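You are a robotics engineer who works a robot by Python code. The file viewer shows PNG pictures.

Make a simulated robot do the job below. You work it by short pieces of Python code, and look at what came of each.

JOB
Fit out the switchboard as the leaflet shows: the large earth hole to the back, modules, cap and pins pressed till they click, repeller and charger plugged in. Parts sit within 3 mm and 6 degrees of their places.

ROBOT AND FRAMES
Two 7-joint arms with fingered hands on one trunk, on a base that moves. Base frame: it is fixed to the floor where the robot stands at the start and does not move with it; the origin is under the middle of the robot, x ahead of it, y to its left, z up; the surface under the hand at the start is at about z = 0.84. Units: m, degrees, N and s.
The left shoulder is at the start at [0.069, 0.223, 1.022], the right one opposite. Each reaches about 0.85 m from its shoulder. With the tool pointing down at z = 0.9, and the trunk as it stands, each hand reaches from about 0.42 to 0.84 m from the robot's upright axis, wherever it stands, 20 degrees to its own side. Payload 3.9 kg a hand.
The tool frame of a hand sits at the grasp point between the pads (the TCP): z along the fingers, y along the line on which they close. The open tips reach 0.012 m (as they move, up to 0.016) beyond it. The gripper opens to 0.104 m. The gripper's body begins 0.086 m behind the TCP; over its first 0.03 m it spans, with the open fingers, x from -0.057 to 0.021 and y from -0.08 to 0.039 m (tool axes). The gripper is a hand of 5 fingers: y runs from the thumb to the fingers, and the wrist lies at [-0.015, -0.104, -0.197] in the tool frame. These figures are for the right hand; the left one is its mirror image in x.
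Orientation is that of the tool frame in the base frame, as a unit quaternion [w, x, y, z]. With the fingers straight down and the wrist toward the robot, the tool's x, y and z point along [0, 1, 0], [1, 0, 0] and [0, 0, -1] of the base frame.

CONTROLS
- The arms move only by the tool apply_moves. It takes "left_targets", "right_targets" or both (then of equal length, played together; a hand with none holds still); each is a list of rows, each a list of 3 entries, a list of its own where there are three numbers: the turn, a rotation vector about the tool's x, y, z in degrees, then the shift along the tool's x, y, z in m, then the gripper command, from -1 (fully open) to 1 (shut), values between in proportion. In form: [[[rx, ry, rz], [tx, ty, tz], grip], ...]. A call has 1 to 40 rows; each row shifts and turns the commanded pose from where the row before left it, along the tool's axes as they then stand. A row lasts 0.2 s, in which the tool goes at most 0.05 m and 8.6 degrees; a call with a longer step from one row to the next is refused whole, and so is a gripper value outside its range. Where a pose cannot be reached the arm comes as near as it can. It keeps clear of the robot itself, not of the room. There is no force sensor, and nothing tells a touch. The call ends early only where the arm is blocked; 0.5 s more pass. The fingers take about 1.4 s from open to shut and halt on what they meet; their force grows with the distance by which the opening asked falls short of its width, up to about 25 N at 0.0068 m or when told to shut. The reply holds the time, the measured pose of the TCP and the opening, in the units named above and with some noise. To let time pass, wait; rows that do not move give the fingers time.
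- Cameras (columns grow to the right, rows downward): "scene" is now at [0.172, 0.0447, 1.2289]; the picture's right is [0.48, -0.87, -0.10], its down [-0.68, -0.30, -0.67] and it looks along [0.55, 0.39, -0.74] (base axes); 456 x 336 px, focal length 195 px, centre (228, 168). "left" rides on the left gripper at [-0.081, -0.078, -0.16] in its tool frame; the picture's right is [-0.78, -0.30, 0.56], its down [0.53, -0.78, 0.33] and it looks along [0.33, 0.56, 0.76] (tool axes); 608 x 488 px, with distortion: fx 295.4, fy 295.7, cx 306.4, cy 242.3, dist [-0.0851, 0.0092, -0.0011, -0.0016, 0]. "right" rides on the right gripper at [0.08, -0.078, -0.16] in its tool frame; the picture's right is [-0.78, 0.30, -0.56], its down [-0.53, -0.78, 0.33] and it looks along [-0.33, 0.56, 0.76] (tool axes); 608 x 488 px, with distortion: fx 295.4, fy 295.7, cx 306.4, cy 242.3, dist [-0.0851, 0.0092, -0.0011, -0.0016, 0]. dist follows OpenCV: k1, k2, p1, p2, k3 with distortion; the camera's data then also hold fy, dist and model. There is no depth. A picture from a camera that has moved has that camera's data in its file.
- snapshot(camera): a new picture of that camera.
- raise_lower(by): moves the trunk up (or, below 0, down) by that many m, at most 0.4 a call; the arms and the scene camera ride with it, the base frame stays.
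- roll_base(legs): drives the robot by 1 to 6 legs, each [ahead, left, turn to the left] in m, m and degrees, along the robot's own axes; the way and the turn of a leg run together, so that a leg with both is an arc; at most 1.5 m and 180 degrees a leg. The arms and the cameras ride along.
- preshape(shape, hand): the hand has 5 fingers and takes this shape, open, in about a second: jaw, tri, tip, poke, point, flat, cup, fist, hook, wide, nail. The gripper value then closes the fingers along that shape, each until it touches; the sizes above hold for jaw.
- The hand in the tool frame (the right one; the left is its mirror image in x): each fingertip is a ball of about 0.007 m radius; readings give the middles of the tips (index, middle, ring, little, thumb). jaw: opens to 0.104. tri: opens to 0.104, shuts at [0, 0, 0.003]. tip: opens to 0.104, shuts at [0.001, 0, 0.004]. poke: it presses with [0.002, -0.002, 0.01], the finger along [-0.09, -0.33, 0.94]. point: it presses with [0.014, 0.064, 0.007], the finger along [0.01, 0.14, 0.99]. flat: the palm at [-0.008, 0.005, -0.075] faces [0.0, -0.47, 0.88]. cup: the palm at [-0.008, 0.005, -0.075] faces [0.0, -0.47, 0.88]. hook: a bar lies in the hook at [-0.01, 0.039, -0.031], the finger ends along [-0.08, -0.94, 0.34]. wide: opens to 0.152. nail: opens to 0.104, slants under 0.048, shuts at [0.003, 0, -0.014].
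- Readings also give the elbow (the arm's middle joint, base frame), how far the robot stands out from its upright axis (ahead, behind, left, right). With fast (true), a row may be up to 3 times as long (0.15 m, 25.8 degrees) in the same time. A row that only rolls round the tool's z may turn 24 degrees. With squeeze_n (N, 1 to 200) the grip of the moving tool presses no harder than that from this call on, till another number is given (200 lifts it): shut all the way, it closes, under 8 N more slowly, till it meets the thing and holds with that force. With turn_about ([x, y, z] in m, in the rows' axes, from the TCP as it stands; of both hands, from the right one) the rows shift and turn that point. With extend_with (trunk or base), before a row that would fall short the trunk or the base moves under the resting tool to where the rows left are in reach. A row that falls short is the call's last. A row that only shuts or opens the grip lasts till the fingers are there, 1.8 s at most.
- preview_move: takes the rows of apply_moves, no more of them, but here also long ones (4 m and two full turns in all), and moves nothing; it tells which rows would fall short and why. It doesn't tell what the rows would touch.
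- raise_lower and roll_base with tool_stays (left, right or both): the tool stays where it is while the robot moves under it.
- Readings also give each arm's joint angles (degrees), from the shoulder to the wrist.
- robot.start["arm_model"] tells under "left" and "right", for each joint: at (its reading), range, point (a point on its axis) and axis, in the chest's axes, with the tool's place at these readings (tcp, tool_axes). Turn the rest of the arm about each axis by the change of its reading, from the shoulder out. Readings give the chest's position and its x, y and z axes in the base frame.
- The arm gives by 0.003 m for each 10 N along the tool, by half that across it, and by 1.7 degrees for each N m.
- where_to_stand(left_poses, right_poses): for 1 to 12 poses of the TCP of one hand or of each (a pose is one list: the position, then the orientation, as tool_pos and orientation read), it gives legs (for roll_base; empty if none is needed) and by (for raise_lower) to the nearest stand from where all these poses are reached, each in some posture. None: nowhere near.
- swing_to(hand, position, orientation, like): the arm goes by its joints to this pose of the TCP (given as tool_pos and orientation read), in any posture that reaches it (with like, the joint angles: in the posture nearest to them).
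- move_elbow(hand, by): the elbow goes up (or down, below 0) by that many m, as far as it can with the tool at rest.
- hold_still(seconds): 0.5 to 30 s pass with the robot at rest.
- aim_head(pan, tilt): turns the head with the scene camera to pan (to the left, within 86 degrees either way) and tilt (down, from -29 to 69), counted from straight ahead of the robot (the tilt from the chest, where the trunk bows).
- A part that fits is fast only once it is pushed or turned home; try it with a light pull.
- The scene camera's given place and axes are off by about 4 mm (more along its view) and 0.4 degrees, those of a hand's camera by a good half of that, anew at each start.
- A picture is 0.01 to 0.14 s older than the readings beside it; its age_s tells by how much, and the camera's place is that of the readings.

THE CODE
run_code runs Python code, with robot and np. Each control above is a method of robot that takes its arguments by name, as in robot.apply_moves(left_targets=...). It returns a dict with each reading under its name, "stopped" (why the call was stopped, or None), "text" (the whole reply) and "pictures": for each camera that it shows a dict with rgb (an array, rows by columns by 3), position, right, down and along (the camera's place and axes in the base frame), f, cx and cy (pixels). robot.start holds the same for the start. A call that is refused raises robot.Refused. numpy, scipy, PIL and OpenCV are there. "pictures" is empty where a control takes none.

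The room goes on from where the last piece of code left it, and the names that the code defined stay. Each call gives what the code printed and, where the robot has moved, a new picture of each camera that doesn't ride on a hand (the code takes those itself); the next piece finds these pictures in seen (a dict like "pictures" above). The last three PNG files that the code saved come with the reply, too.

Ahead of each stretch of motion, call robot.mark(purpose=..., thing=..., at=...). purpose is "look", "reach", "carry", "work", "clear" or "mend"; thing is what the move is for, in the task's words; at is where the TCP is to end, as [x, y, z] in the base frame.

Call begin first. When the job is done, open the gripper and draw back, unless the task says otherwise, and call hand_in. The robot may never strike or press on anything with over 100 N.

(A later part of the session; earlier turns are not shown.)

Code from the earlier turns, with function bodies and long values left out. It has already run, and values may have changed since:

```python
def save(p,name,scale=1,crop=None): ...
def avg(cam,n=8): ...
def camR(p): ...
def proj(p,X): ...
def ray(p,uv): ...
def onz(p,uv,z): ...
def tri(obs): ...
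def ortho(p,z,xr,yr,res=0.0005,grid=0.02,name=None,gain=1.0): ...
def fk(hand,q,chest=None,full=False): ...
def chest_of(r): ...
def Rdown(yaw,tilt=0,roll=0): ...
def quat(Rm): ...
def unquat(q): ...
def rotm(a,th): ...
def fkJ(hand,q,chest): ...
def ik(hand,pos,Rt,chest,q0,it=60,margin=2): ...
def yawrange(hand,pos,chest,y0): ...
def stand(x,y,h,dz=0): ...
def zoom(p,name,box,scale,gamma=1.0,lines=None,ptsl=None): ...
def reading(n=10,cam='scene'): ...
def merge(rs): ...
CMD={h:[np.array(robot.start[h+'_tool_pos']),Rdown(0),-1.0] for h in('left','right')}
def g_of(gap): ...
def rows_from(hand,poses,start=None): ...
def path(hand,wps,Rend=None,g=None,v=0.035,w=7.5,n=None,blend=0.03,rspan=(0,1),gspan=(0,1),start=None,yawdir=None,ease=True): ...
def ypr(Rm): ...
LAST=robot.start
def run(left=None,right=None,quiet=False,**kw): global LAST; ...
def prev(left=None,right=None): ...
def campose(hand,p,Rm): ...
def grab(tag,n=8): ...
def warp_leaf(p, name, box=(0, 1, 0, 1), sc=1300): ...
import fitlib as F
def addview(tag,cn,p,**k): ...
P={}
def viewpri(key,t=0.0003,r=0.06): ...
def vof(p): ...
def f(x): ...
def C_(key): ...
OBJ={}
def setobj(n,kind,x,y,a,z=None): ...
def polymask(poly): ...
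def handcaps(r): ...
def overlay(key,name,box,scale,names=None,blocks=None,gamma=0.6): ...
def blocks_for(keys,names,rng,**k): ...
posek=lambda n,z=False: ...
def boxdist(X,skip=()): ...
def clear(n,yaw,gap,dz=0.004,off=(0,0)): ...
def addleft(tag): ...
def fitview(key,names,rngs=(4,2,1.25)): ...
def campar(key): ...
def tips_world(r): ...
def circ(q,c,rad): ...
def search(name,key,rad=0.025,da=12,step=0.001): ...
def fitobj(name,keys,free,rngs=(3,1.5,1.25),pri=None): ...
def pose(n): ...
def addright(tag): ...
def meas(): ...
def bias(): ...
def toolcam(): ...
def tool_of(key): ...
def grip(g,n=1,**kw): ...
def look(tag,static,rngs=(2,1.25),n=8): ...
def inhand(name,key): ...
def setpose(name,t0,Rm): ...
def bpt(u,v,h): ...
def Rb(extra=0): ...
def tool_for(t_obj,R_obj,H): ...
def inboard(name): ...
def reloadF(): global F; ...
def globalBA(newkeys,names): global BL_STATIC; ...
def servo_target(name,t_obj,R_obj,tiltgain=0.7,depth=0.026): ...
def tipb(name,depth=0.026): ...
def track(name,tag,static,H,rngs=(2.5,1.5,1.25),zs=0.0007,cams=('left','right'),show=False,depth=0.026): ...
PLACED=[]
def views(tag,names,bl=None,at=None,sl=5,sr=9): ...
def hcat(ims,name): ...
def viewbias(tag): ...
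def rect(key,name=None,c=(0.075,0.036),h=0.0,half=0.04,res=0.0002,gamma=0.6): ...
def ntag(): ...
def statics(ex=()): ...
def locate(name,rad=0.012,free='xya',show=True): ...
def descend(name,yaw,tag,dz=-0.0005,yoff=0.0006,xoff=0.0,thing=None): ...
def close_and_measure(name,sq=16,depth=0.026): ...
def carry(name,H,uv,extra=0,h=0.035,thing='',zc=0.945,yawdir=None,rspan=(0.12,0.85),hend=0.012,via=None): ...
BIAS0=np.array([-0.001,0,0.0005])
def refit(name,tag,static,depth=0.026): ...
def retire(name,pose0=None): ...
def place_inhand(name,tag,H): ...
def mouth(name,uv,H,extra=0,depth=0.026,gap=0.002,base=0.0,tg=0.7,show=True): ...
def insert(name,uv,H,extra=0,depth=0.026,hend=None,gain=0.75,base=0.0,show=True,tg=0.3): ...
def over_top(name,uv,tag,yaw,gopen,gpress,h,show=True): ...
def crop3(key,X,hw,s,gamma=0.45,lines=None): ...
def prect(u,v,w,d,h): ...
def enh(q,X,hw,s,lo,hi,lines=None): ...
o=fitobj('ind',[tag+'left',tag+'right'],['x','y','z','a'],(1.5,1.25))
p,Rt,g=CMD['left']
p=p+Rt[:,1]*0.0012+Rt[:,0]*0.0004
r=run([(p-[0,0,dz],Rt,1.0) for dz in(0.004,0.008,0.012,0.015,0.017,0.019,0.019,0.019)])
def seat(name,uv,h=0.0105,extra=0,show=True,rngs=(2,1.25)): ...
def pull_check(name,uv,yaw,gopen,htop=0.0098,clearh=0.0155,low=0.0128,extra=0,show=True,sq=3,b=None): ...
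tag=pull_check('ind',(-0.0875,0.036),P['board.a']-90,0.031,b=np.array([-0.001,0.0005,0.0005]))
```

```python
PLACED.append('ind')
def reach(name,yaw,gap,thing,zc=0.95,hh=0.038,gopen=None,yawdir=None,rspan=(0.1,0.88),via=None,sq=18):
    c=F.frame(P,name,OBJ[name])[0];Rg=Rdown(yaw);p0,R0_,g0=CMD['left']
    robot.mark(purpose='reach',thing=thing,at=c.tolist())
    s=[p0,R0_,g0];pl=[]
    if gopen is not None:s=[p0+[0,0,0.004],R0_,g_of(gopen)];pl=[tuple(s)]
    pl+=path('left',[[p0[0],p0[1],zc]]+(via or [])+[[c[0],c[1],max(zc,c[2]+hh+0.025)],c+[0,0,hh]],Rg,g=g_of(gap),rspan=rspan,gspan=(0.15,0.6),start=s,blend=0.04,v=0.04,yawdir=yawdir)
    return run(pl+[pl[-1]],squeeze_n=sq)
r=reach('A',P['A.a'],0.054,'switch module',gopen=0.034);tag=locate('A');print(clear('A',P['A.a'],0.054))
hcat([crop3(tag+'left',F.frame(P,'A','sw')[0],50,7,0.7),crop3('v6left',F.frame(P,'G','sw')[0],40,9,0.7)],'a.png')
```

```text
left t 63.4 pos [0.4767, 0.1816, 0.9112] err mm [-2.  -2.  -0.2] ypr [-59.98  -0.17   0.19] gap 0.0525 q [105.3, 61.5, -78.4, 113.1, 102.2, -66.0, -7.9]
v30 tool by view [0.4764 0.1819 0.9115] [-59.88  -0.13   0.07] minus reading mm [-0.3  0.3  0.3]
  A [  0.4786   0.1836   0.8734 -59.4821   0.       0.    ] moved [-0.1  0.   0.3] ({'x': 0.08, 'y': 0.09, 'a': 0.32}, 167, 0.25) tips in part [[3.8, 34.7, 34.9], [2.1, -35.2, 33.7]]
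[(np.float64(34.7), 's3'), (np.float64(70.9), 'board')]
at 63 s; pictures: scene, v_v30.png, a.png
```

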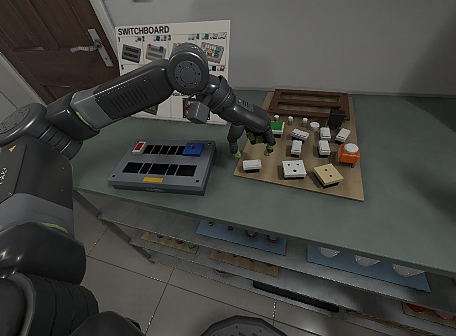

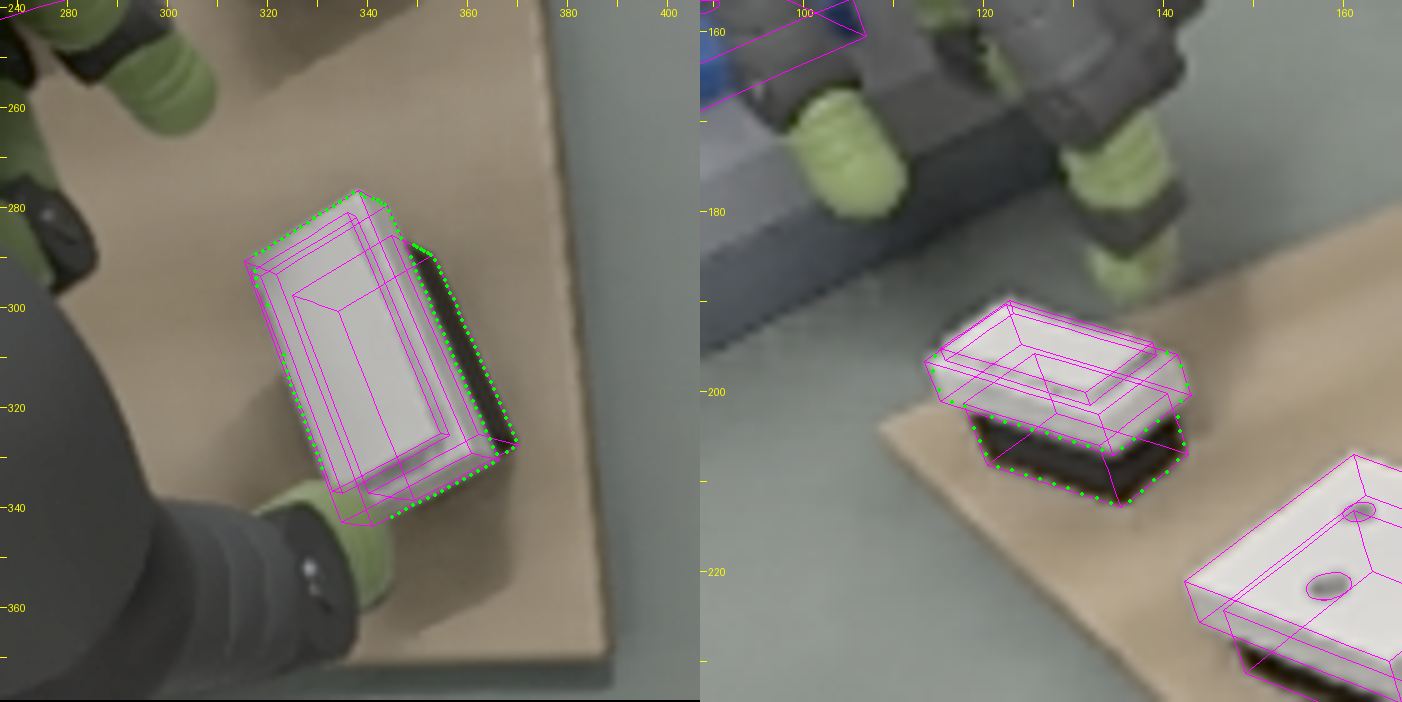

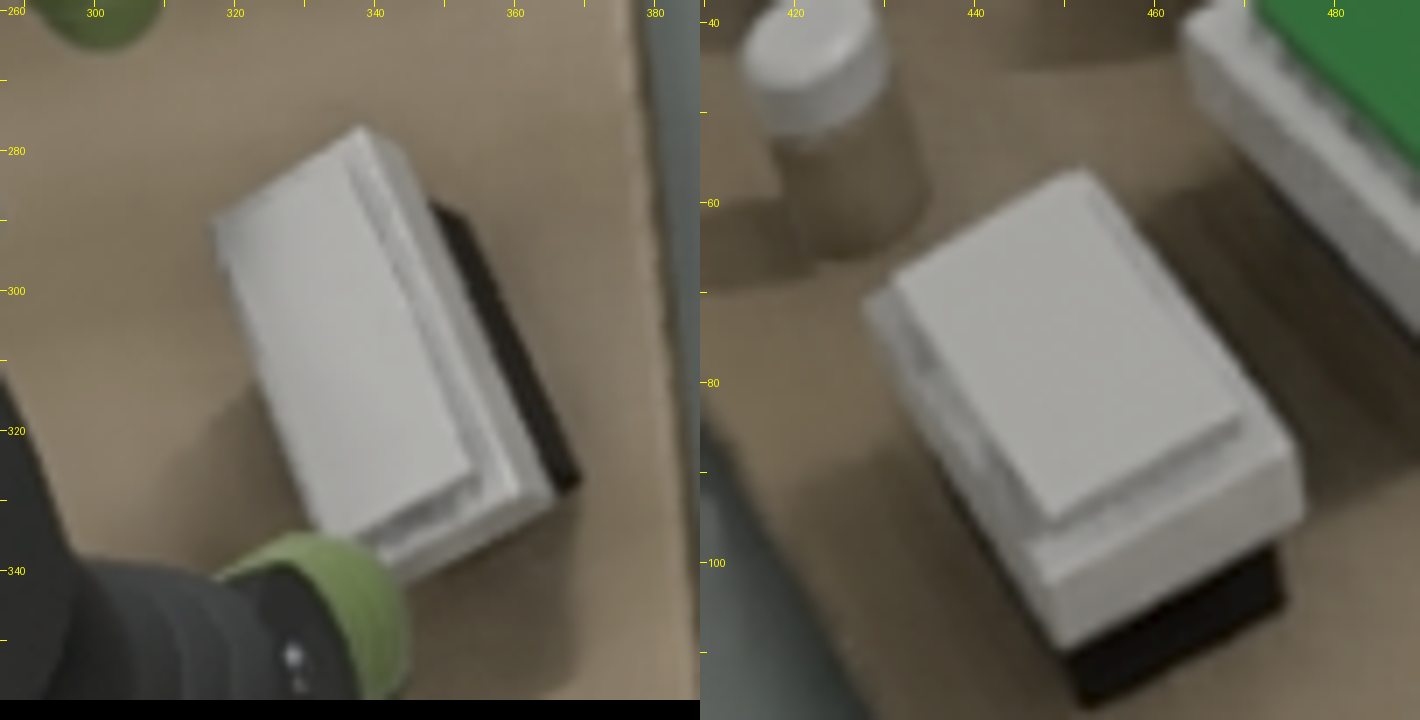

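```python
def pick(name,yaw,tag,width,sq=16,dz=0.0,tol=0.0022,xoff=0.0,free='xya'):
    descend(name,yaw,tag,dz=dz,xoff=xoff);tag=locate(name,show=False,free=free)
    tp,Rt=tool_of(tag+'left');t0=F.frame(P,name,OBJ[name])[0];e=Rt.T@(t0-tp);print('  part in tool',np.round(e*1e3,1))
    if abs(e[0]+xoff)>tol or abs(e[1]+0.0006)>0.0025 or abs(e[2]-dz)>0.0025:
        views(tag,[name],None,name);raise RuntimeError('off')
    retire(name);H,tag,bl=close_and_measure(name,sq)
    if not(width-0.0105<LAST['left_finger_gap']<width+0.001):
        views(tag,[name],bl,name);raise RuntimeError('gap')
    return H
SLOT={'A':(-0.0625,0.036),'G':(-0.0375,0.036),'C':(-0.0125,0.036),'B':(0.0125,0.036),'F':(0.0375,0.036),'D':(-0.0375,-0.036),'E':(0.0375,-0.036),'s3':(-0.075,-0.036),'s2':(0,-0.036),'grn':(0.075,-0.036),'ind':(-0.0875,0.036),'reg':(0.075,0.036)}
H=pick('A',P['A.a'],tag,0.045)
r=carry('A',H,SLOT['A'],thing='switch module')
tag=ntag();H=track('A',tag,['board']+PLACED,H,show=True)
```

```text
left t 64.5 pos [0.4787, 0.1843, 0.8742] err mm [-2.5 -0.6  1. ] ypr [-59.4   -0.03   0.11] gap 0.0525 q [100.8, 62.5, -79.9, 114.2, 98.4, -61.9, -8.4]
v31 tool by view [0.4787 0.1833 0.8737] [-59.35  -0.13  -0.03] minus reading mm [ 0.  -1.  -0.5]
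  A [  0.4784   0.1836   0.8734 -59.4857   0.       0.    ] moved [-0.2  0.  -0. ] ({'x': 0.1, 'y': 0.13, 'a': 0.27}, 152, 0.26) tips in part [[0.6, 34.7, -2.9], [-0.4, -35.2, -4.0]]
  part in tool [-0.1 -0.4  0.4]
left t 65.9 pos [0.4787, 0.1843, 0.8745] err mm [-2.5 -0.6  1.3] ypr [-59.4   -0.03   0.11] gap 0.0391 q [100.8, 62.5, -79.9, 114.2, 98.5, -61.9, -8.4]
  tips [0.0, 0.0273, 0.0039] [-0.0005, -0.0263, 0.0029]
v32 tool by view [0.4788 0.1838 0.8738] [-59.33  -0.13   0.03] minus reading mm [ 0.1 -0.5 -0.7]
  inhand [-0.4  0.5  0.4] rel yaw -0.21 ({'x': 0.12, 'y': 0.16, 'a': 0.29}, 103, 0.2)
left t 70.0 pos [0.4074, 0.474, 0.9126] err mm [-0.  -1.7 -1.8] ypr [20.11 -0.03  0.16] gap 0.0391 q [107.3, 100.2, -76.3, 122.4, 74.4, -79.0, 42.3]
v33 tool by view [0.4068 0.4751 0.914 ] [20.21 -0.11  0.13] minus reading mm [-0.6  1.1  1.4]
  A top [-62.16  36.52  33.68] ang [ 0.2  -0.4  -0.41] tip [-61.97  36.34   7.68] inhand [-0.   0.8  0.9] fit ({'x': 0.36, 'y': 0.31, 'z': 0.4, 'a': 0.49, 'ru': 0.86, 'rv': 0.52}, 125, 0.23)
at 70 s; pictures: scene, v_v33.png
```

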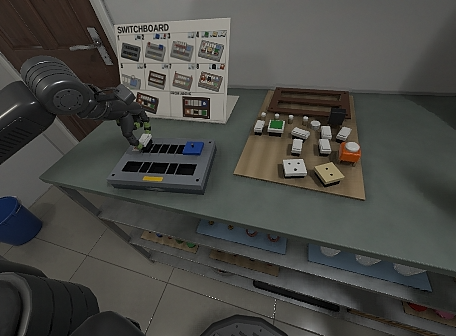

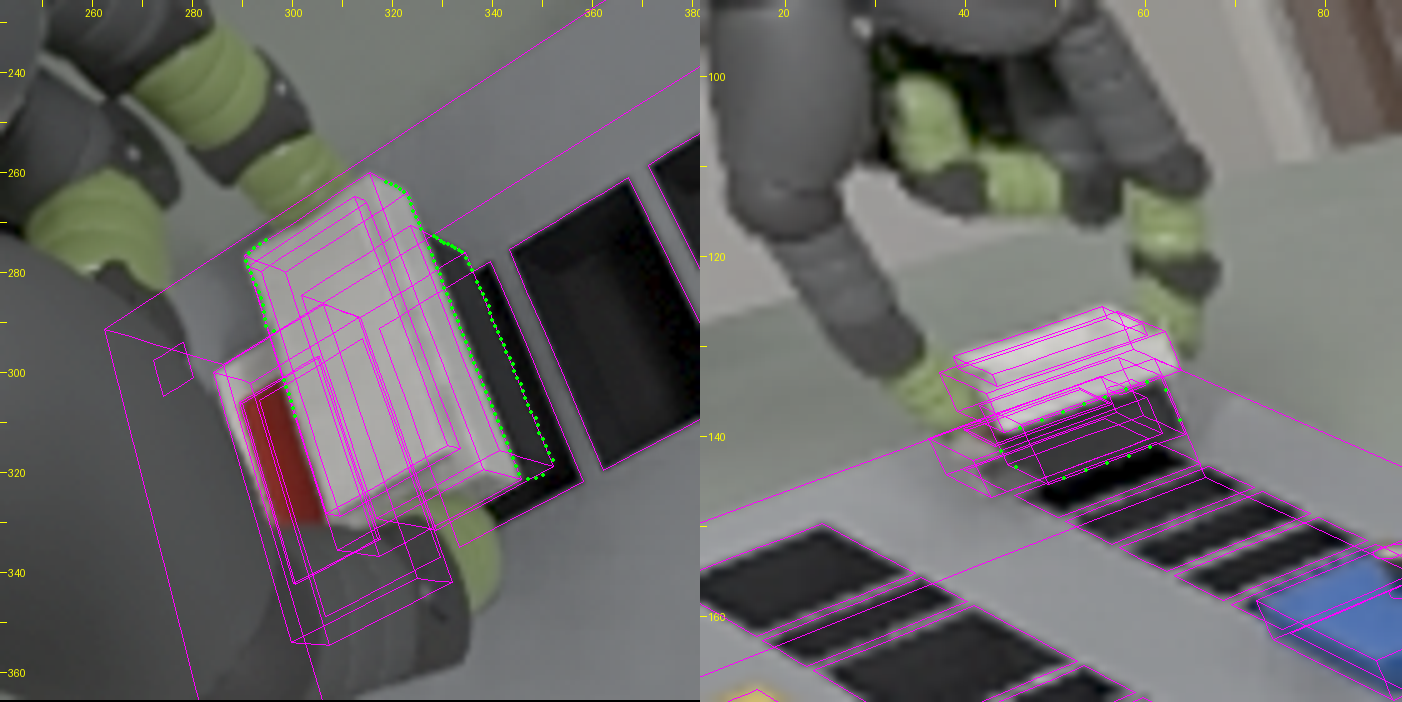

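```python
def okfit(name,uv,extra=0,depth=0.026,tol=0.0012):
    tb=tipb(name,depth)/1e3;a=inboard(name)[1];da=(a[0]-extra+180)%360-180
    return abs(tb[0]-uv[0])<tol and abs(tb[1]-uv[1])<tol and abs(da)<1.6 and abs(a[1:]).max()<3
def put_in(name,H,extra=0):
    uv=SLOT[name];H,tag=mouth(name,uv,H,extra,show=False)
    if not okfit(name,uv,extra):
        H,tag=mouth(name,uv,H,extra,gap=0.0015,show=False)
        if not okfit(name,uv,extra):views(tag,[name,'board'],None,name);raise RuntimeError('misaligned')
    H,tag=insert(name,uv,H,extra,show=False)
    if inboard(name)[0][2]>0.0205:views(tag,[name,'board'],None,name);raise RuntimeError('not in')
    return H,tag
H,tag=put_in('A',H)
robot.mark(purpose='work',thing='switch module',at=bpt(*SLOT['A'],0.025).tolist())
tag=over_top('A',SLOT['A'],tag,P['board.a'],0.052,0.0,0.0305)
```

```text
left t 70.9 pos [0.4075, 0.4754, 0.9086] err mm [ 0.7 -0.5 -0.1] ypr [20.11 -0.03  0.16] gap 0.0391 q [106.8, 100.4, -76.9, 122.4, 74.0, -78.0, 42.5]
v34 tool by view [0.4075 0.4757 0.9092] [20.2  -0.17  0.16] minus reading mm [-0.   0.3  0.6]
  A top [-62.56  37.47  28.66] ang [ 0.27 -0.68 -0.61] tip [-62.29  37.16   2.67] inhand [0.1 0.9 1.1] fit ({'x': 0.37, 'y': 0.33, 'z': 0.43, 'a': 0.51, 'ru': 0.88, 'rv': 0.68}, 96, 0.2)
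left t 72.3 pos [0.4047, 0.4755, 0.8962] err mm [-1.2 -0.1  3.8] ypr [19.54 -0.69  0.21] gap 0.0391 q [110.6, 101.7, -83.2, 123.6, 71.9, -75.7, 42.4]
v35 tool by view [0.4038 0.475  0.8968] [19.65 -0.66  0.22] minus reading mm [-0.9 -0.5  0.6]
  A top [-63.34  34.11  16.65] ang [ 0.03 -0.2  -1.18] tip [-62.81  34.02  -9.34] inhand [0.2 1.2 0.7] fit ({'x': 0.25, 'y': 0.31, 'z': 0.48, 'a': 0.43, 'ru': 0.79, 'rv': 1.25}, 66, 0.19)
left t 76.1 pos [0.4093, 0.476, 0.9124] err mm [-0.2 -0.2  3. ] ypr [19.7   0.04  0.25] gap 0.0199 q [111.3, 99.9, -80.7, 121.8, 73.8, -78.7, 41.4]
v36 tool by view [0.4099 0.4767 0.9119] [19.72 -0.2   0.14] minus reading mm [ 0.6  0.7 -0.5]
  seat A [-62.81  34.57  17.43] [ 1.23 -0.    0.  ] ({'x': 0.14, 'y': 0.27, 'z': 0.55, 'a': 0.34}, 85, 0.19) TCP over board 32.5
at 77 s; pictures: scene, v_v36.png
```

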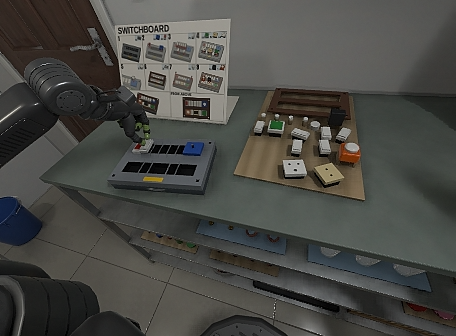

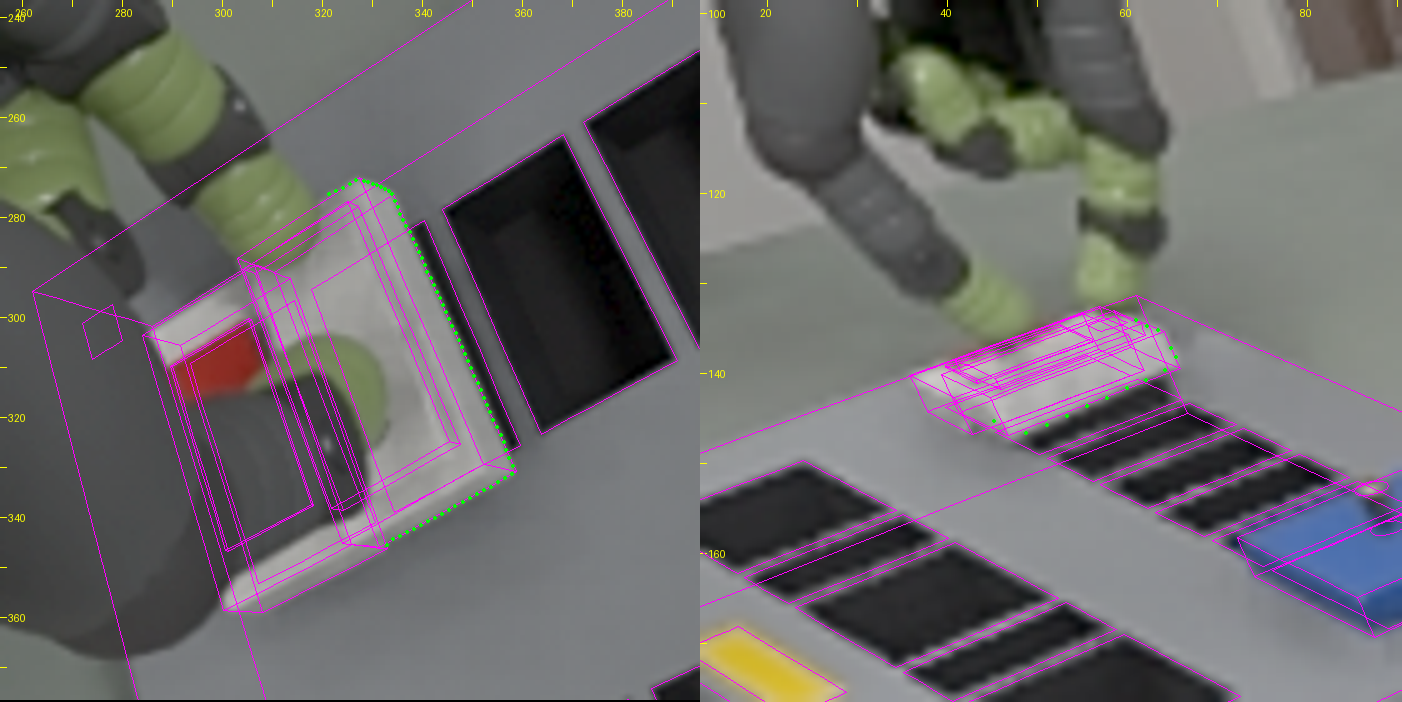

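```python
p,Rt,g=CMD['left'];vv=Rb()[:,1];uu=Rb()[:,0]
r=run([(p-[0,0,dz]+vv*dv+uu*dv*0.2,Rt,g) for dz,dv in((0.0,0.0008),(0.0005,0.0016),(0.0005,0.0016))]);print(r['left_fingertips'])
tag=seat('A',(-0.0627,0.0355),h=0.015)
```

```text
left t 79.5 pos [0.412, 0.4766, 0.9119] err mm [0.9 0.1 3. ] ypr [19.7   0.04  0.25] gap 0.018 q [111.2, 99.7, -80.7, 121.5, 73.8, -78.6, 41.3]
[[-0.0013, 0.0118, 0.0028], [0.0085, -0.0036, -0.0524], [0.0251, -0.0059, -0.0594], [0.0374, -0.0073, -0.0652], [-0.0015, -0.0129, 0.0015]]
v37 tool by view [0.411  0.4773 0.9117] [19.71 -0.11  0.15] minus reading mm [-1.   0.7 -0.2]
  seat A [-62.82  34.61  17.36] [ 1.09 -0.    0.  ] ({'x': 0.14, 'y': 0.27, 'z': 0.55, 'a': 0.34}, 81, 0.16) TCP over board 32.3
at 80 s; pictures: scene, v_v37.png
```

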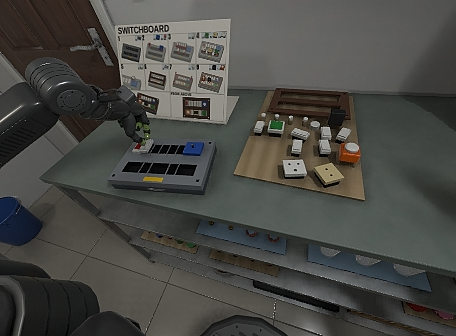

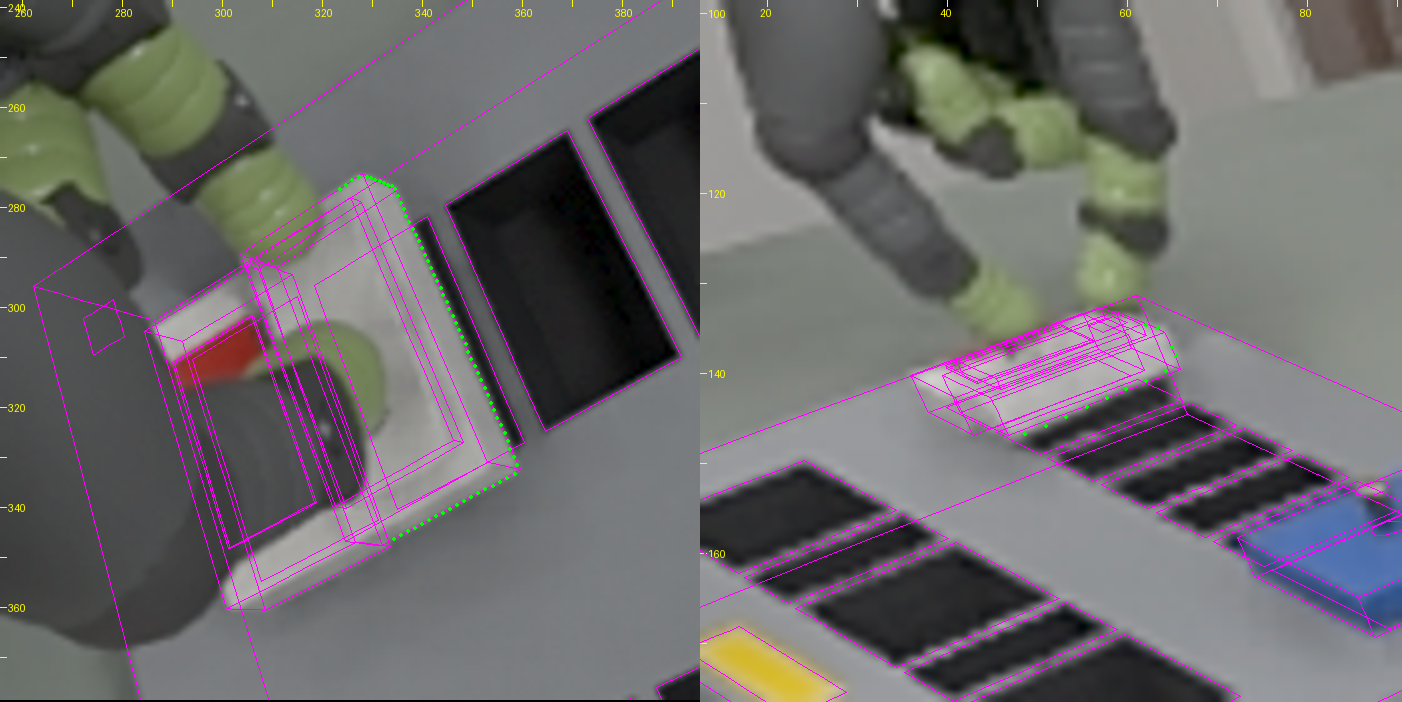

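```python
p,Rt,g=CMD['left']
r=run([(p-[0,0,dz],Rt,1.0) for dz in(0.003,0.006,0.009,0.011,0.013,0.013,0.013)]);print(r['left_fingertips'])
tag=seat('A',(-0.0627,0.0355),h=meas()[0][2]-P['board.z']-0.0148)
```

```text
left t 83.9 pos [0.4115, 0.4759, 0.9037] err mm [ 0.4 -0.6  7.8] ypr [20.2  -0.41  0.01] gap 0.0192 q [110.1, 100.1, -81.5, 122.1, 72.6, -76.8, 42.6]
[[-0.0005, 0.0131, 0.0038], [0.0085, -0.0036, -0.0524], [0.0251, -0.0059, -0.0594], [0.0374, -0.0073, -0.0652], [-0.0015, -0.0129, 0.0015]]
v38 tool by view [0.412  0.4755 0.9046] [20.08 -0.56 -0.03] minus reading mm [ 0.5 -0.4  0.9]
  seat A [-62.36  36.13  10.05] [-0.35 -0.    0.  ] ({'x': 0.18, 'y': 0.38, 'z': 0.81, 'a': 0.35}, 81, 0.19) TCP over board 25.2
at 84 s; pictures: scene, v_v38.png
```

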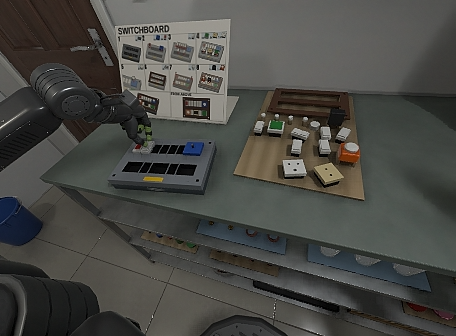

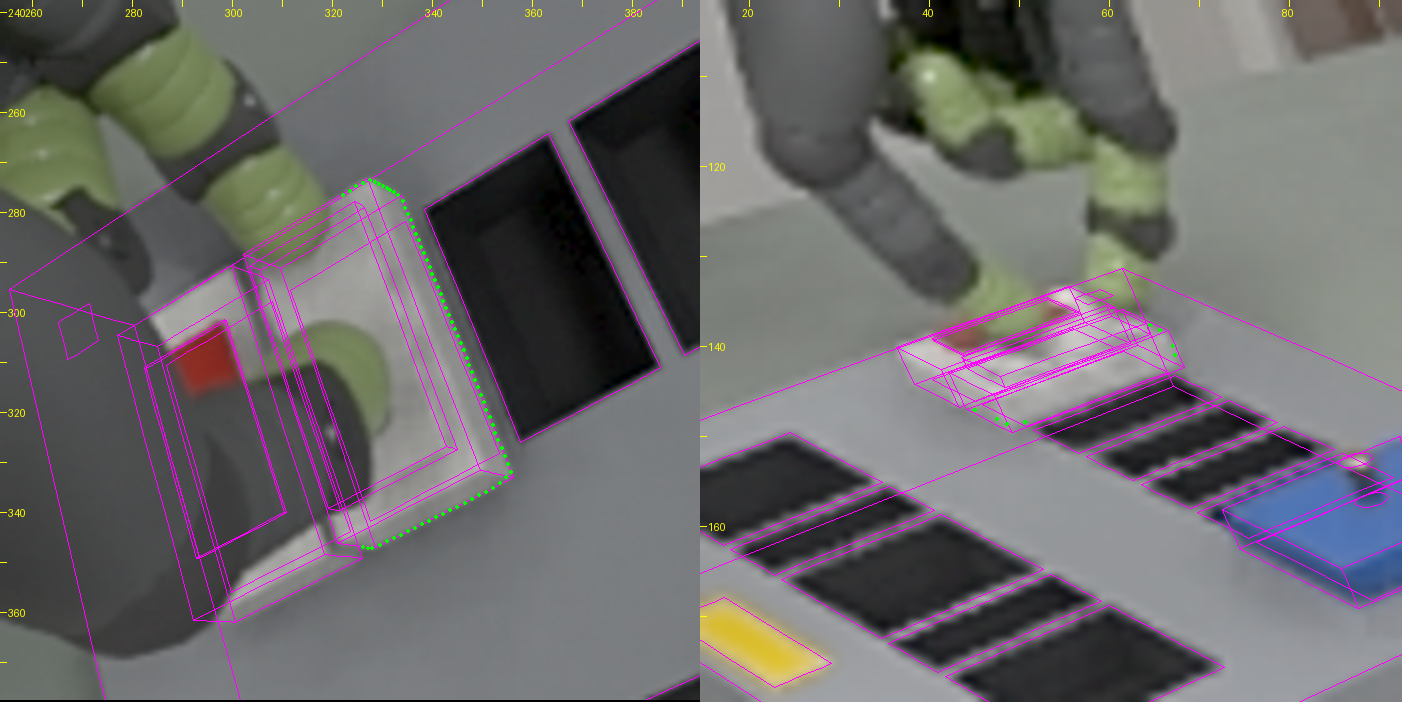

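```python
tag=pull_check('A',SLOT['A'],P['board.a'],0.052,clearh=0.018,low=0.0115,b=np.array([0.0005,-0.0005,0.0005]))
```

```text
left t 87.6 pos [0.4064, 0.476, 0.8966] err mm [-0.6 -0.2  1.2] ypr [20.11  0.09 -0.07] gap 0.039 q [108.9, 101.2, -81.5, 123.0, 72.6, -76.1, 42.7]
  tips [-0.0004, 0.0275, 0.0039] [-0.0001, -0.0284, 0.0032]
v39 tool by view [0.4065 0.4763 0.8966] [20.13  0.05 -0.03] minus reading mm [0.1 0.3 0. ]
  seat A [-62.39  35.47  10.24] [ 0.03 -0.    0.  ] ({'x': 0.39, 'y': 0.57, 'z': 1.06, 'a': 0.34}, 67, 0.19) TCP over board 17.2
at 88 s; pictures: scene, v_v39.png
```

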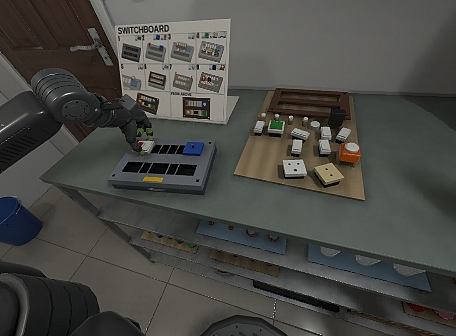

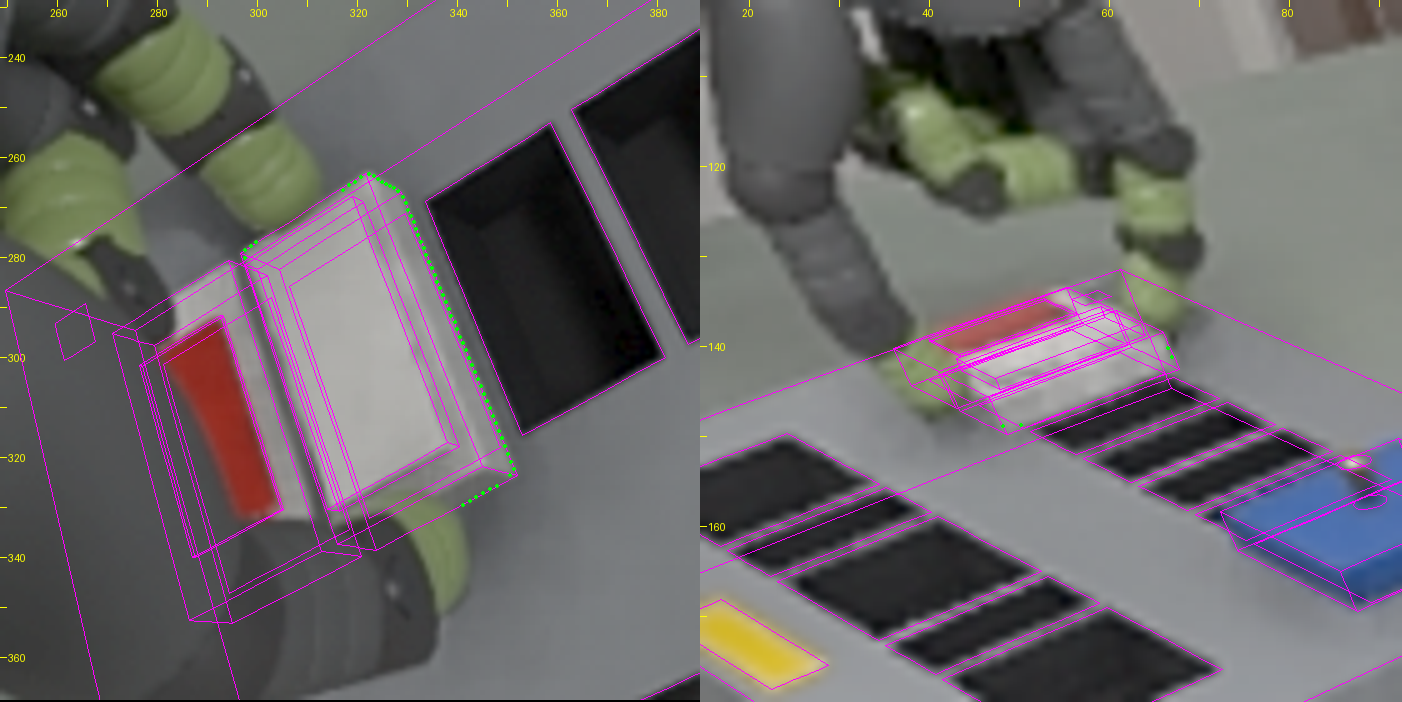

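```python
def done(name):
    if name not in PLACED:PLACED.append(name)
    setpose(name,bpt(*SLOT[name],0.0099),Rb())
done('A');done('ind');done('reg')
def fetch(name,yaw,gap,width,thing,gopen,sq=25,dz=0.0003,extra=0,yawdir=None,ryawdir=None,h=0.033):
    reach(name,yaw,gap,thing,gopen=gopen,yawdir=ryawdir);a0=P[name+'.a'];tag=locate(name,show=False);yaw=yaw+P[name+'.a']-a0
    cl=clear(name,yaw,gap);print('  clear',cl)
    if min(c[0] for c in cl)<2:views(tag,[name],None,name);raise RuntimeError('no room')
    H=pick(name,yaw,tag,width,sq=sq,dz=dz)
    carry(name,H,SLOT[name],thing=thing,extra=extra,yawdir=yawdir,h=h);tag=ntag();H=track(name,tag,['board']+PLACED,H,show=True);return H,tag
H,tag=fetch('G',P['G.a'],0.054,0.045,'switch module',0.052)
```

```text
left t 91.6 pos [0.6286, 0.2291, 0.9141] err mm [0.3 1.2 2.7] ypr [9.41 0.16 0.01] gap 0.0531 q [108.1, 44.7, -83.3, 93.4, 63.8, -81.1, 58.3]
v40 tool by view [0.6285 0.228  0.9144] [9.46 0.08 0.02] minus reading mm [-0.1 -1.1  0.3]
  G [0.6282 0.2277 0.8734 9.1943 0.     0.    ] moved [-0.1 -0.2 -0.2] ({'x': 0.09, 'y': 0.07, 'a': 0.32}, 165, 0.2) tips in part [[-1.0, 32.8, 36.8], [-0.0, -34.2, 37.9]]
  clear [(np.float64(16.3), 'pin1'), (np.float64(27.4), 'grn')]
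left t 92.6 pos [0.6284, 0.2297, 0.8731] err mm [-0.3  2.   2.4] ypr [9.41 0.16 0.01] gap 0.0531 q [103.6, 45.4, -84.3, 94.7, 60.1, -77.8, 60.4]
v41 tool by view [0.6292 0.2289 0.8734] [9.49 0.11 0.05] minus reading mm [ 0.8 -0.8  0.3]
  G [0.6281 0.2277 0.8734 9.2017 0.     0.    ] moved [-0.1  0.   0. ] ({'x': 0.15, 'y': 0.06, 'a': 0.28}, 146, 0.24) tips in part [[-1.8, 33.8, -4.2], [-0.7, -33.2, -3.1]]
  part in tool [-1.  -1.3  0. ]
left t 94.2 pos [0.6284, 0.2294, 0.8734] err mm [-0.3  1.7  2.7] ypr [9.41 0.16 0.01] gap 0.0333 q [103.7, 45.4, -84.3, 94.7, 60.1, -77.7, 60.4]
  tips [0.0002, 0.0254, 0.0044] [-0.0009, -0.0279, 0.0035]
v42 tool by view [0.6293 0.2285 0.8733] [9.48 0.07 0.05] minus reading mm [ 0.9 -0.9 -0.1]
  inhand [-0.2 -0.2 -0.1] rel yaw -3.13 ({'x': 0.14, 'y': 0.06, 'a': 0.29}, 124, 0.22)
Traceback (most recent call last):
  File "code62", line 12, in <module>
    H,tag=fetch('G',P['G.a'],0.054,0.045,'switch module',0.052)
          ~~~~~^^^^^^^^^^^^^^^^^^^^^^^^^^^^^^^^^^^^^^^^^^^^^^^^
  File "code62", line 10, in fetch
    H=pick(name,yaw,tag,width,sq=sq,dz=dz)
  File "code57", line 9, in pick
    views(tag,[name],bl,name);raise RuntimeError('gap')
                              ^^^^^^^^^^^^^^^^^^^^^^^^^
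RuntimeError: gap
at 94 s; pictures: scene, v_v42.png
```

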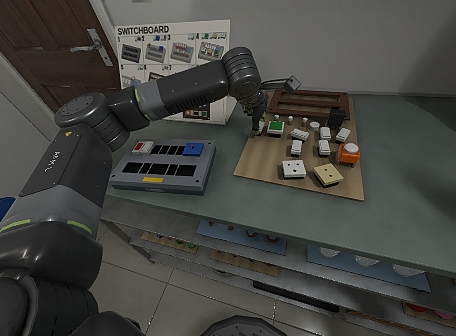

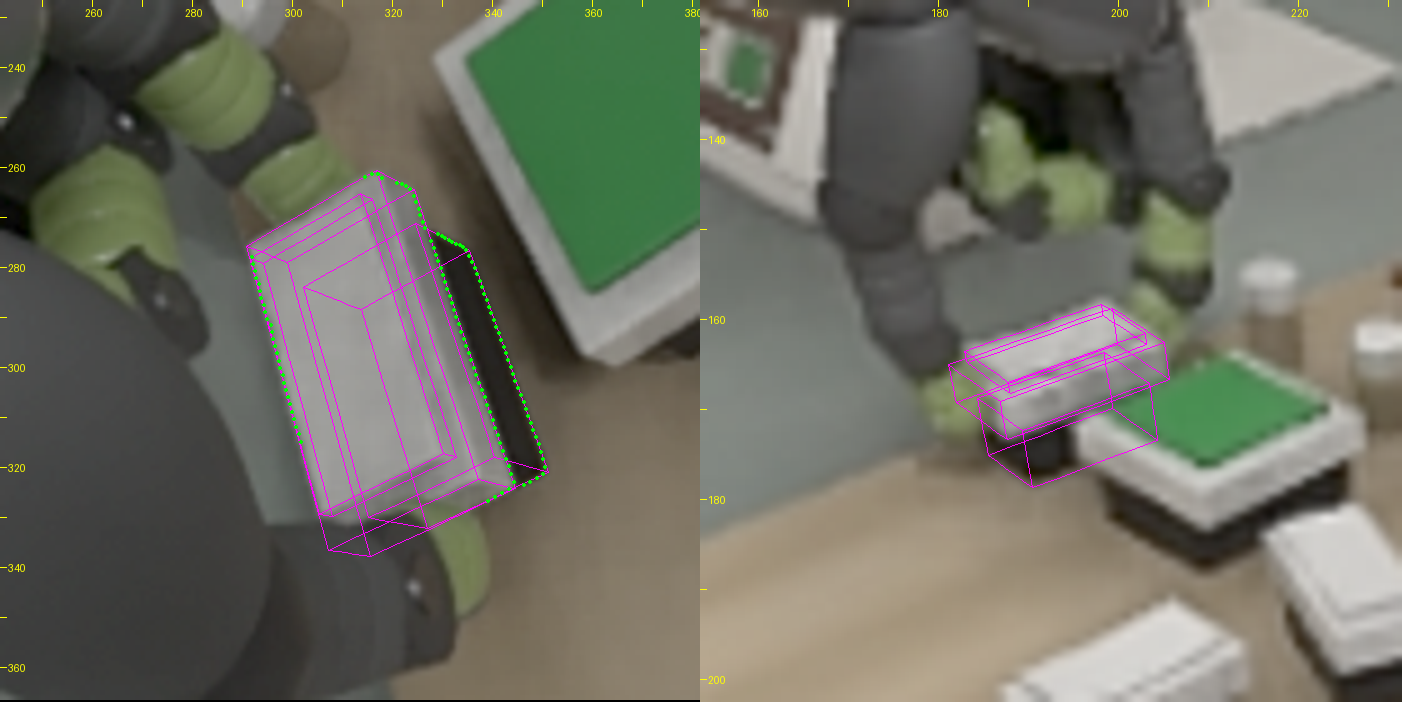

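```python
def pick(name,yaw,tag,width,sq=16,dz=0.0,tol=0.0025,xoff=0.0,free='xya'):
    descend(name,yaw,tag,dz=dz,xoff=xoff);tag=locate(name,show=False,free=free)
    tp,Rt=tool_of(tag+'left');t0=F.frame(P,name,OBJ[name])[0];e=Rt.T@(t0-tp);print('  part in tool',np.round(e*1e3,1))
    if abs(e[0]+xoff)>tol or abs(e[1]+0.0006)>0.003 or abs(e[2]-dz)>0.0025:
        views(tag,[name],None,name);raise RuntimeError('off')
    retire(name);H,tag,bl=close_and_measure(name,sq);T=LAST['left_fingertips']
    if not(width+0.005<T[0][1]-T[4][1]<width+0.015):
        views(tag,[name],bl,name);raise RuntimeError('gap')
    return H
H=inhand('G','v42left');carry('G',H,SLOT['G'],thing='switch module',h=0.033);tag=ntag();H=track('G',tag,['board']+PLACED,H,show=True);print(LAST['left_fingertips'])
```

```text
left t 97.6 pos [0.4159, 0.453, 0.9134] err mm [-0.7  0.7  1.5] ypr [23.26 -0.03 -0.25] gap 0.033 q [106.6, 96.6, -75.4, 124.7, 71.9, -82.3, 50.6]
v43 tool by view [0.4151 0.4527 0.9137] [23.18 -0.17 -0.21] minus reading mm [-0.8 -0.3  0.3]
  G top [-38.89  35.81  34.41] ang [ 2.41 -0.21 -0.25] tip [-38.78  35.72   8.41] inhand [ 0.6 -0.1 -0.2] fit ({'x': 0.34, 'y': 0.33, 'z': 0.44, 'a': 0.48, 'ru': 0.84, 'rv': 0.52}, 117, 0.23)
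[[0.0006, 0.0252, 0.0036], [0.0077, -0.0023, -0.059], [0.0245, -0.0037, -0.0661], [0.0367, -0.0055, -0.0703], [0.0018, -0.0279, 0.0025]]
at 98 s; pictures: scene, v_v43.png
```

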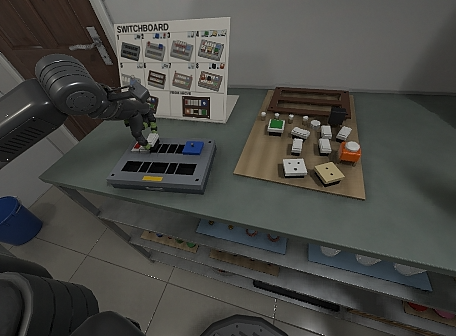

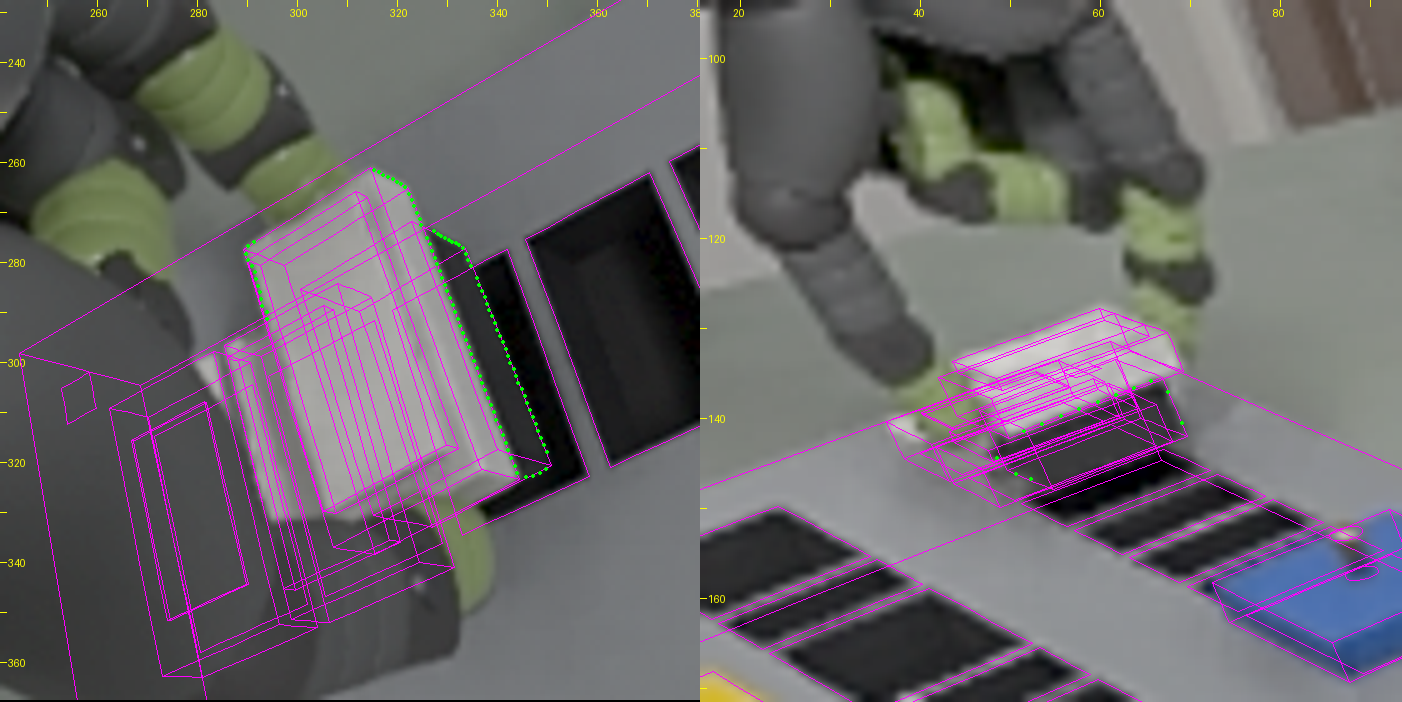

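```python
def to_mouth(name,H,extra=0,gain=0.7):
    uv=SLOT[name]
    for i in range(3):
        tb=tipb(name)/1e3;e=np.array(uv)-tb[:2];e=np.where(abs(e)<0.0004,0,e*gain)
        H,tag=mouth(name,tb[:2]+e,H,extra,show=False,gap=0.002 if i==0 else 0.0012,tg=0.5)
        if okfit(name,uv,extra,tol=0.0013):return H,tag
    views(tag,[name,'board'],None,name);raise RuntimeError('misaligned')
def slide_in(name,H,extra=0,hend=0.016):
    uv=SLOT[name];tb=tipb(name)/1e3;e=np.array(uv)-tb[:2];e=np.where(abs(e)<0.0005,0,e*0.4)
    H,tag=insert(name,tb[:2]+e,H,extra,hend=hend,gain=1.0,show=False,tg=0.0)
    if inboard(name)[0][2]>0.0205:views(tag,[name,'board'],None,name);raise RuntimeError('not in')
    return H,tag
H,tag=to_mouth('G',H);H,tag=slide_in('G',H)
robot.mark(purpose='work',thing='switch module',at=bpt(*SLOT['G'],0.012).tolist())
p,Rt,g=CMD['left']
r=run([(p-[0,0,dz],Rt,1.0) for dz in(0.003,0.006,0.009,0.011,0.012,0.0125,0.0127)]);print(r['left_fingertips'])
tag=seat('G',SLOT['G'],h=0.0105)
```

```text
left t 98.7 pos [0.4161, 0.4508, 0.9071] err mm [-0.7 -0.5  1.7] ypr [20.78  0.09 -0.07] gap 0.033 q [105.9, 97.2, -76.0, 124.7, 72.4, -80.1, 48.4]
v44 tool by view [0.4159 0.4509 0.9078] [20.9  -0.05 -0.12] minus reading mm [-0.2  0.1  0.7]
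  G top [-37.1  36.2  28.3] ang [ 0.28 -0.72 -0.53] tip [-36.85  35.87   2.3 ] inhand [0.7 0.2 0.1] fit ({'x': 0.39, 'y': 0.33, 'z': 0.45, 'a': 0.53, 'ru': 0.88, 'rv': 0.82}, 80, 0.26)
left t 99.8 pos [0.4165, 0.4505, 0.8991] err mm [-0.2 -1.   6. ] ypr [20.46 -0.16 -0.03] gap 0.033 q [104.7, 97.9, -77.0, 125.1, 71.4, -77.9, 48.4]
v45 tool by view [0.4157 0.4508 0.8984] [20.38 -0.09 -0.15] minus reading mm [-0.8  0.3 -0.7]
  G top [-37.03  36.    19.4 ] ang [-0.34 -0.3  -0.52] tip [-36.79  35.87  -6.59] inhand [ 0.7  0.2 -0.4] fit ({'x': 0.22, 'y': 0.28, 'z': 0.45, 'a': 0.41, 'ru': 0.72, 'rv': 1.02}, 73, 0.22)
left t 101.3 pos [0.4161, 0.4511, 0.8921] err mm [-0.6 -0.4 11.7] ypr [20.62 -0.54 -0.18] gap 0.0333 q [103.6, 98.2, -77.6, 125.4, 70.2, -76.3, 49.1]
[[0.0006, 0.0252, 0.0036], [0.0077, -0.0023, -0.059], [0.0245, -0.0037, -0.0661], [0.0367, -0.0055, -0.0703], [0.0018, -0.0279, 0.0025]]
v46 tool by view [0.4161 0.4506 0.8921] [20.55 -0.58 -0.23] minus reading mm [-0.  -0.5 -0. ]
  seat G [-37.28  35.98  13.6 ] [-0.7 -0.   0. ] ({'x': 0.41, 'y': 0.72, 'z': 1.27, 'a': 0.54}, 23, 0.21) TCP over board 12.7
at 101 s; pictures: scene, v_v46.png
```

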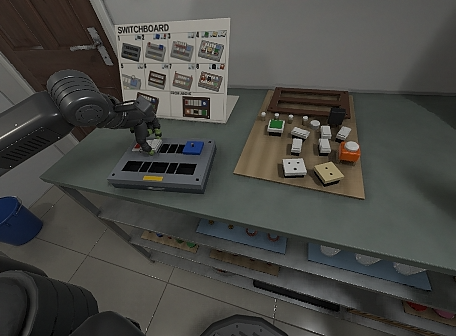

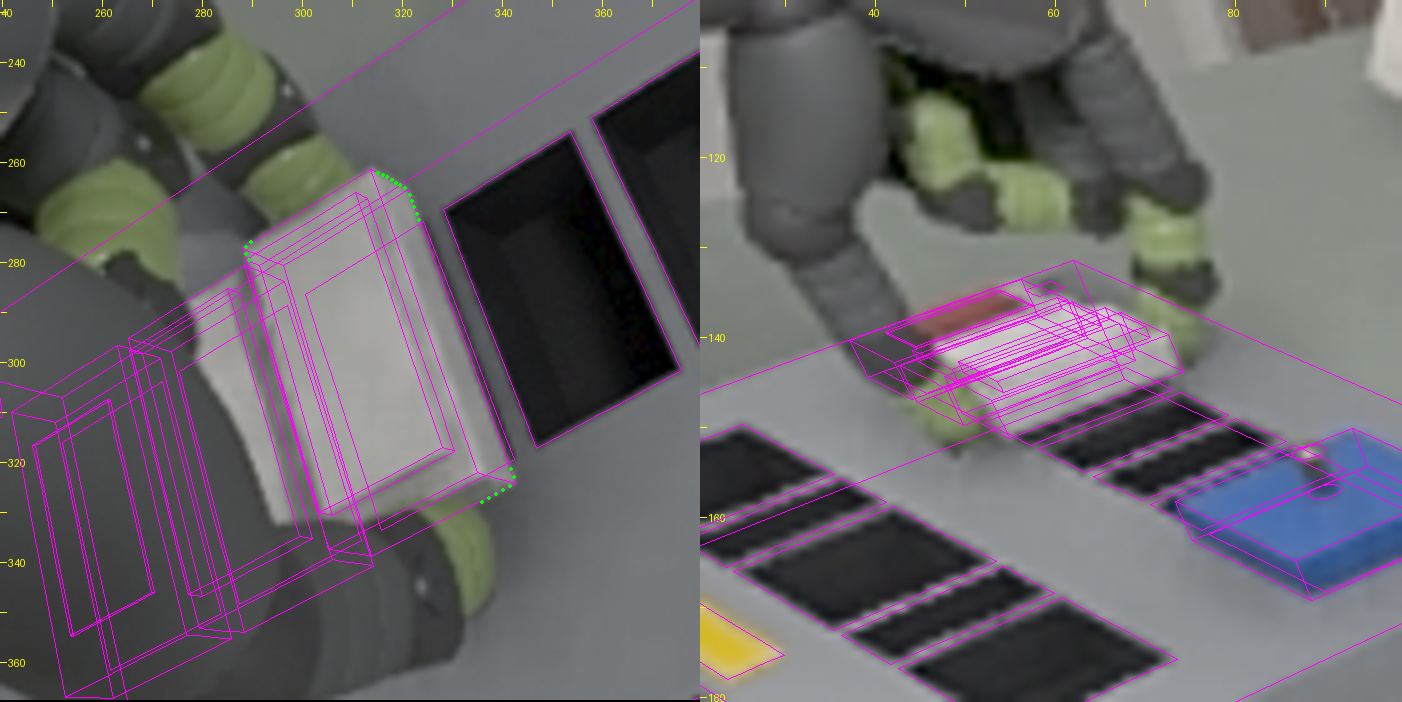

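```python
def release_press(name,yaw,gopen,b,rocker=0.003,gpress=None,push=0.0085,extra=0,show=True,thing=None,uv=None,hnow=None,home=0.0099):
    uv=SLOT[name] if uv is None else uv
    hnow=inboard(name)[0][2] if hnow is None else hnow;p,Rt,g=CMD['left'];Rn=Rdown(yaw);c=bpt(uv[0],uv[1],0)+Rn[:,1]*0.0008-b
    if thing:robot.mark(purpose='work',thing=thing,at=bpt(*uv,home+rocker+0.0115).tolist())
    free=np.r_[p[:2],max(p[2],meas()[0][2]-b[2])];hov=c+[0,0,hnow+rocker+0.0145];gp=1.0 if gpress is None else g_of(gpress)
    pl=[]
    if free[2]-p[2]>0.004:pl.append((free,Rt,g))
    pl+=[(free,Rt,g_of(gopen)),((free+hov)/2,Rn,g_of(gopen)),(hov,Rn,g_of(gopen)),(hov,Rn,gp)]
    end=c+[0,0,home+rocker+0.0115-push];D=hov[2]-end[2];n=int(np.ceil(D/0.004))
    pl+=[(hov-[0,0,dz],Rn,gp) for dz in list(np.linspace(0,D-0.001,n+1)[1:])+[D-0.0004,D]]
    r=run(pl,squeeze_n=18);print('  tips',r['left_fingertips'][0],r['left_fingertips'][4])
    return seat(name,uv,h=home+0.0003,extra=extra,show=show)
b=viewbias('v44');print(b)
tag=release_press('G',P['board.a'],0.052,b,thing='switch module')
```

```text
[-0.001  -0.0004  0.0024]
left t 106.2 pos [0.4166, 0.4529, 0.9047] err mm [-0.6  0.3 11.7] ypr [20.11 -0.54 -0.18] gap 0.0151 q [103.7, 97.8, -75.3, 124.4, 71.9, -77.8, 47.4]
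  tips [-0.0003, 0.0142, 0.0043] [-0.0004, -0.0195, 0.0032]
v47 tool by view [0.4172 0.4527 0.9045] [20.04 -0.72 -0.11] minus reading mm [ 0.6 -0.2 -0.2]
  seat G [-37.83  35.93   9.71] [-1.38 -0.    0.  ] ({'x': 0.19, 'y': 0.32, 'z': 0.65, 'a': 0.35}, 83, 0.16) TCP over board 25.1
at 106 s; pictures: scene, v_v47.png
```

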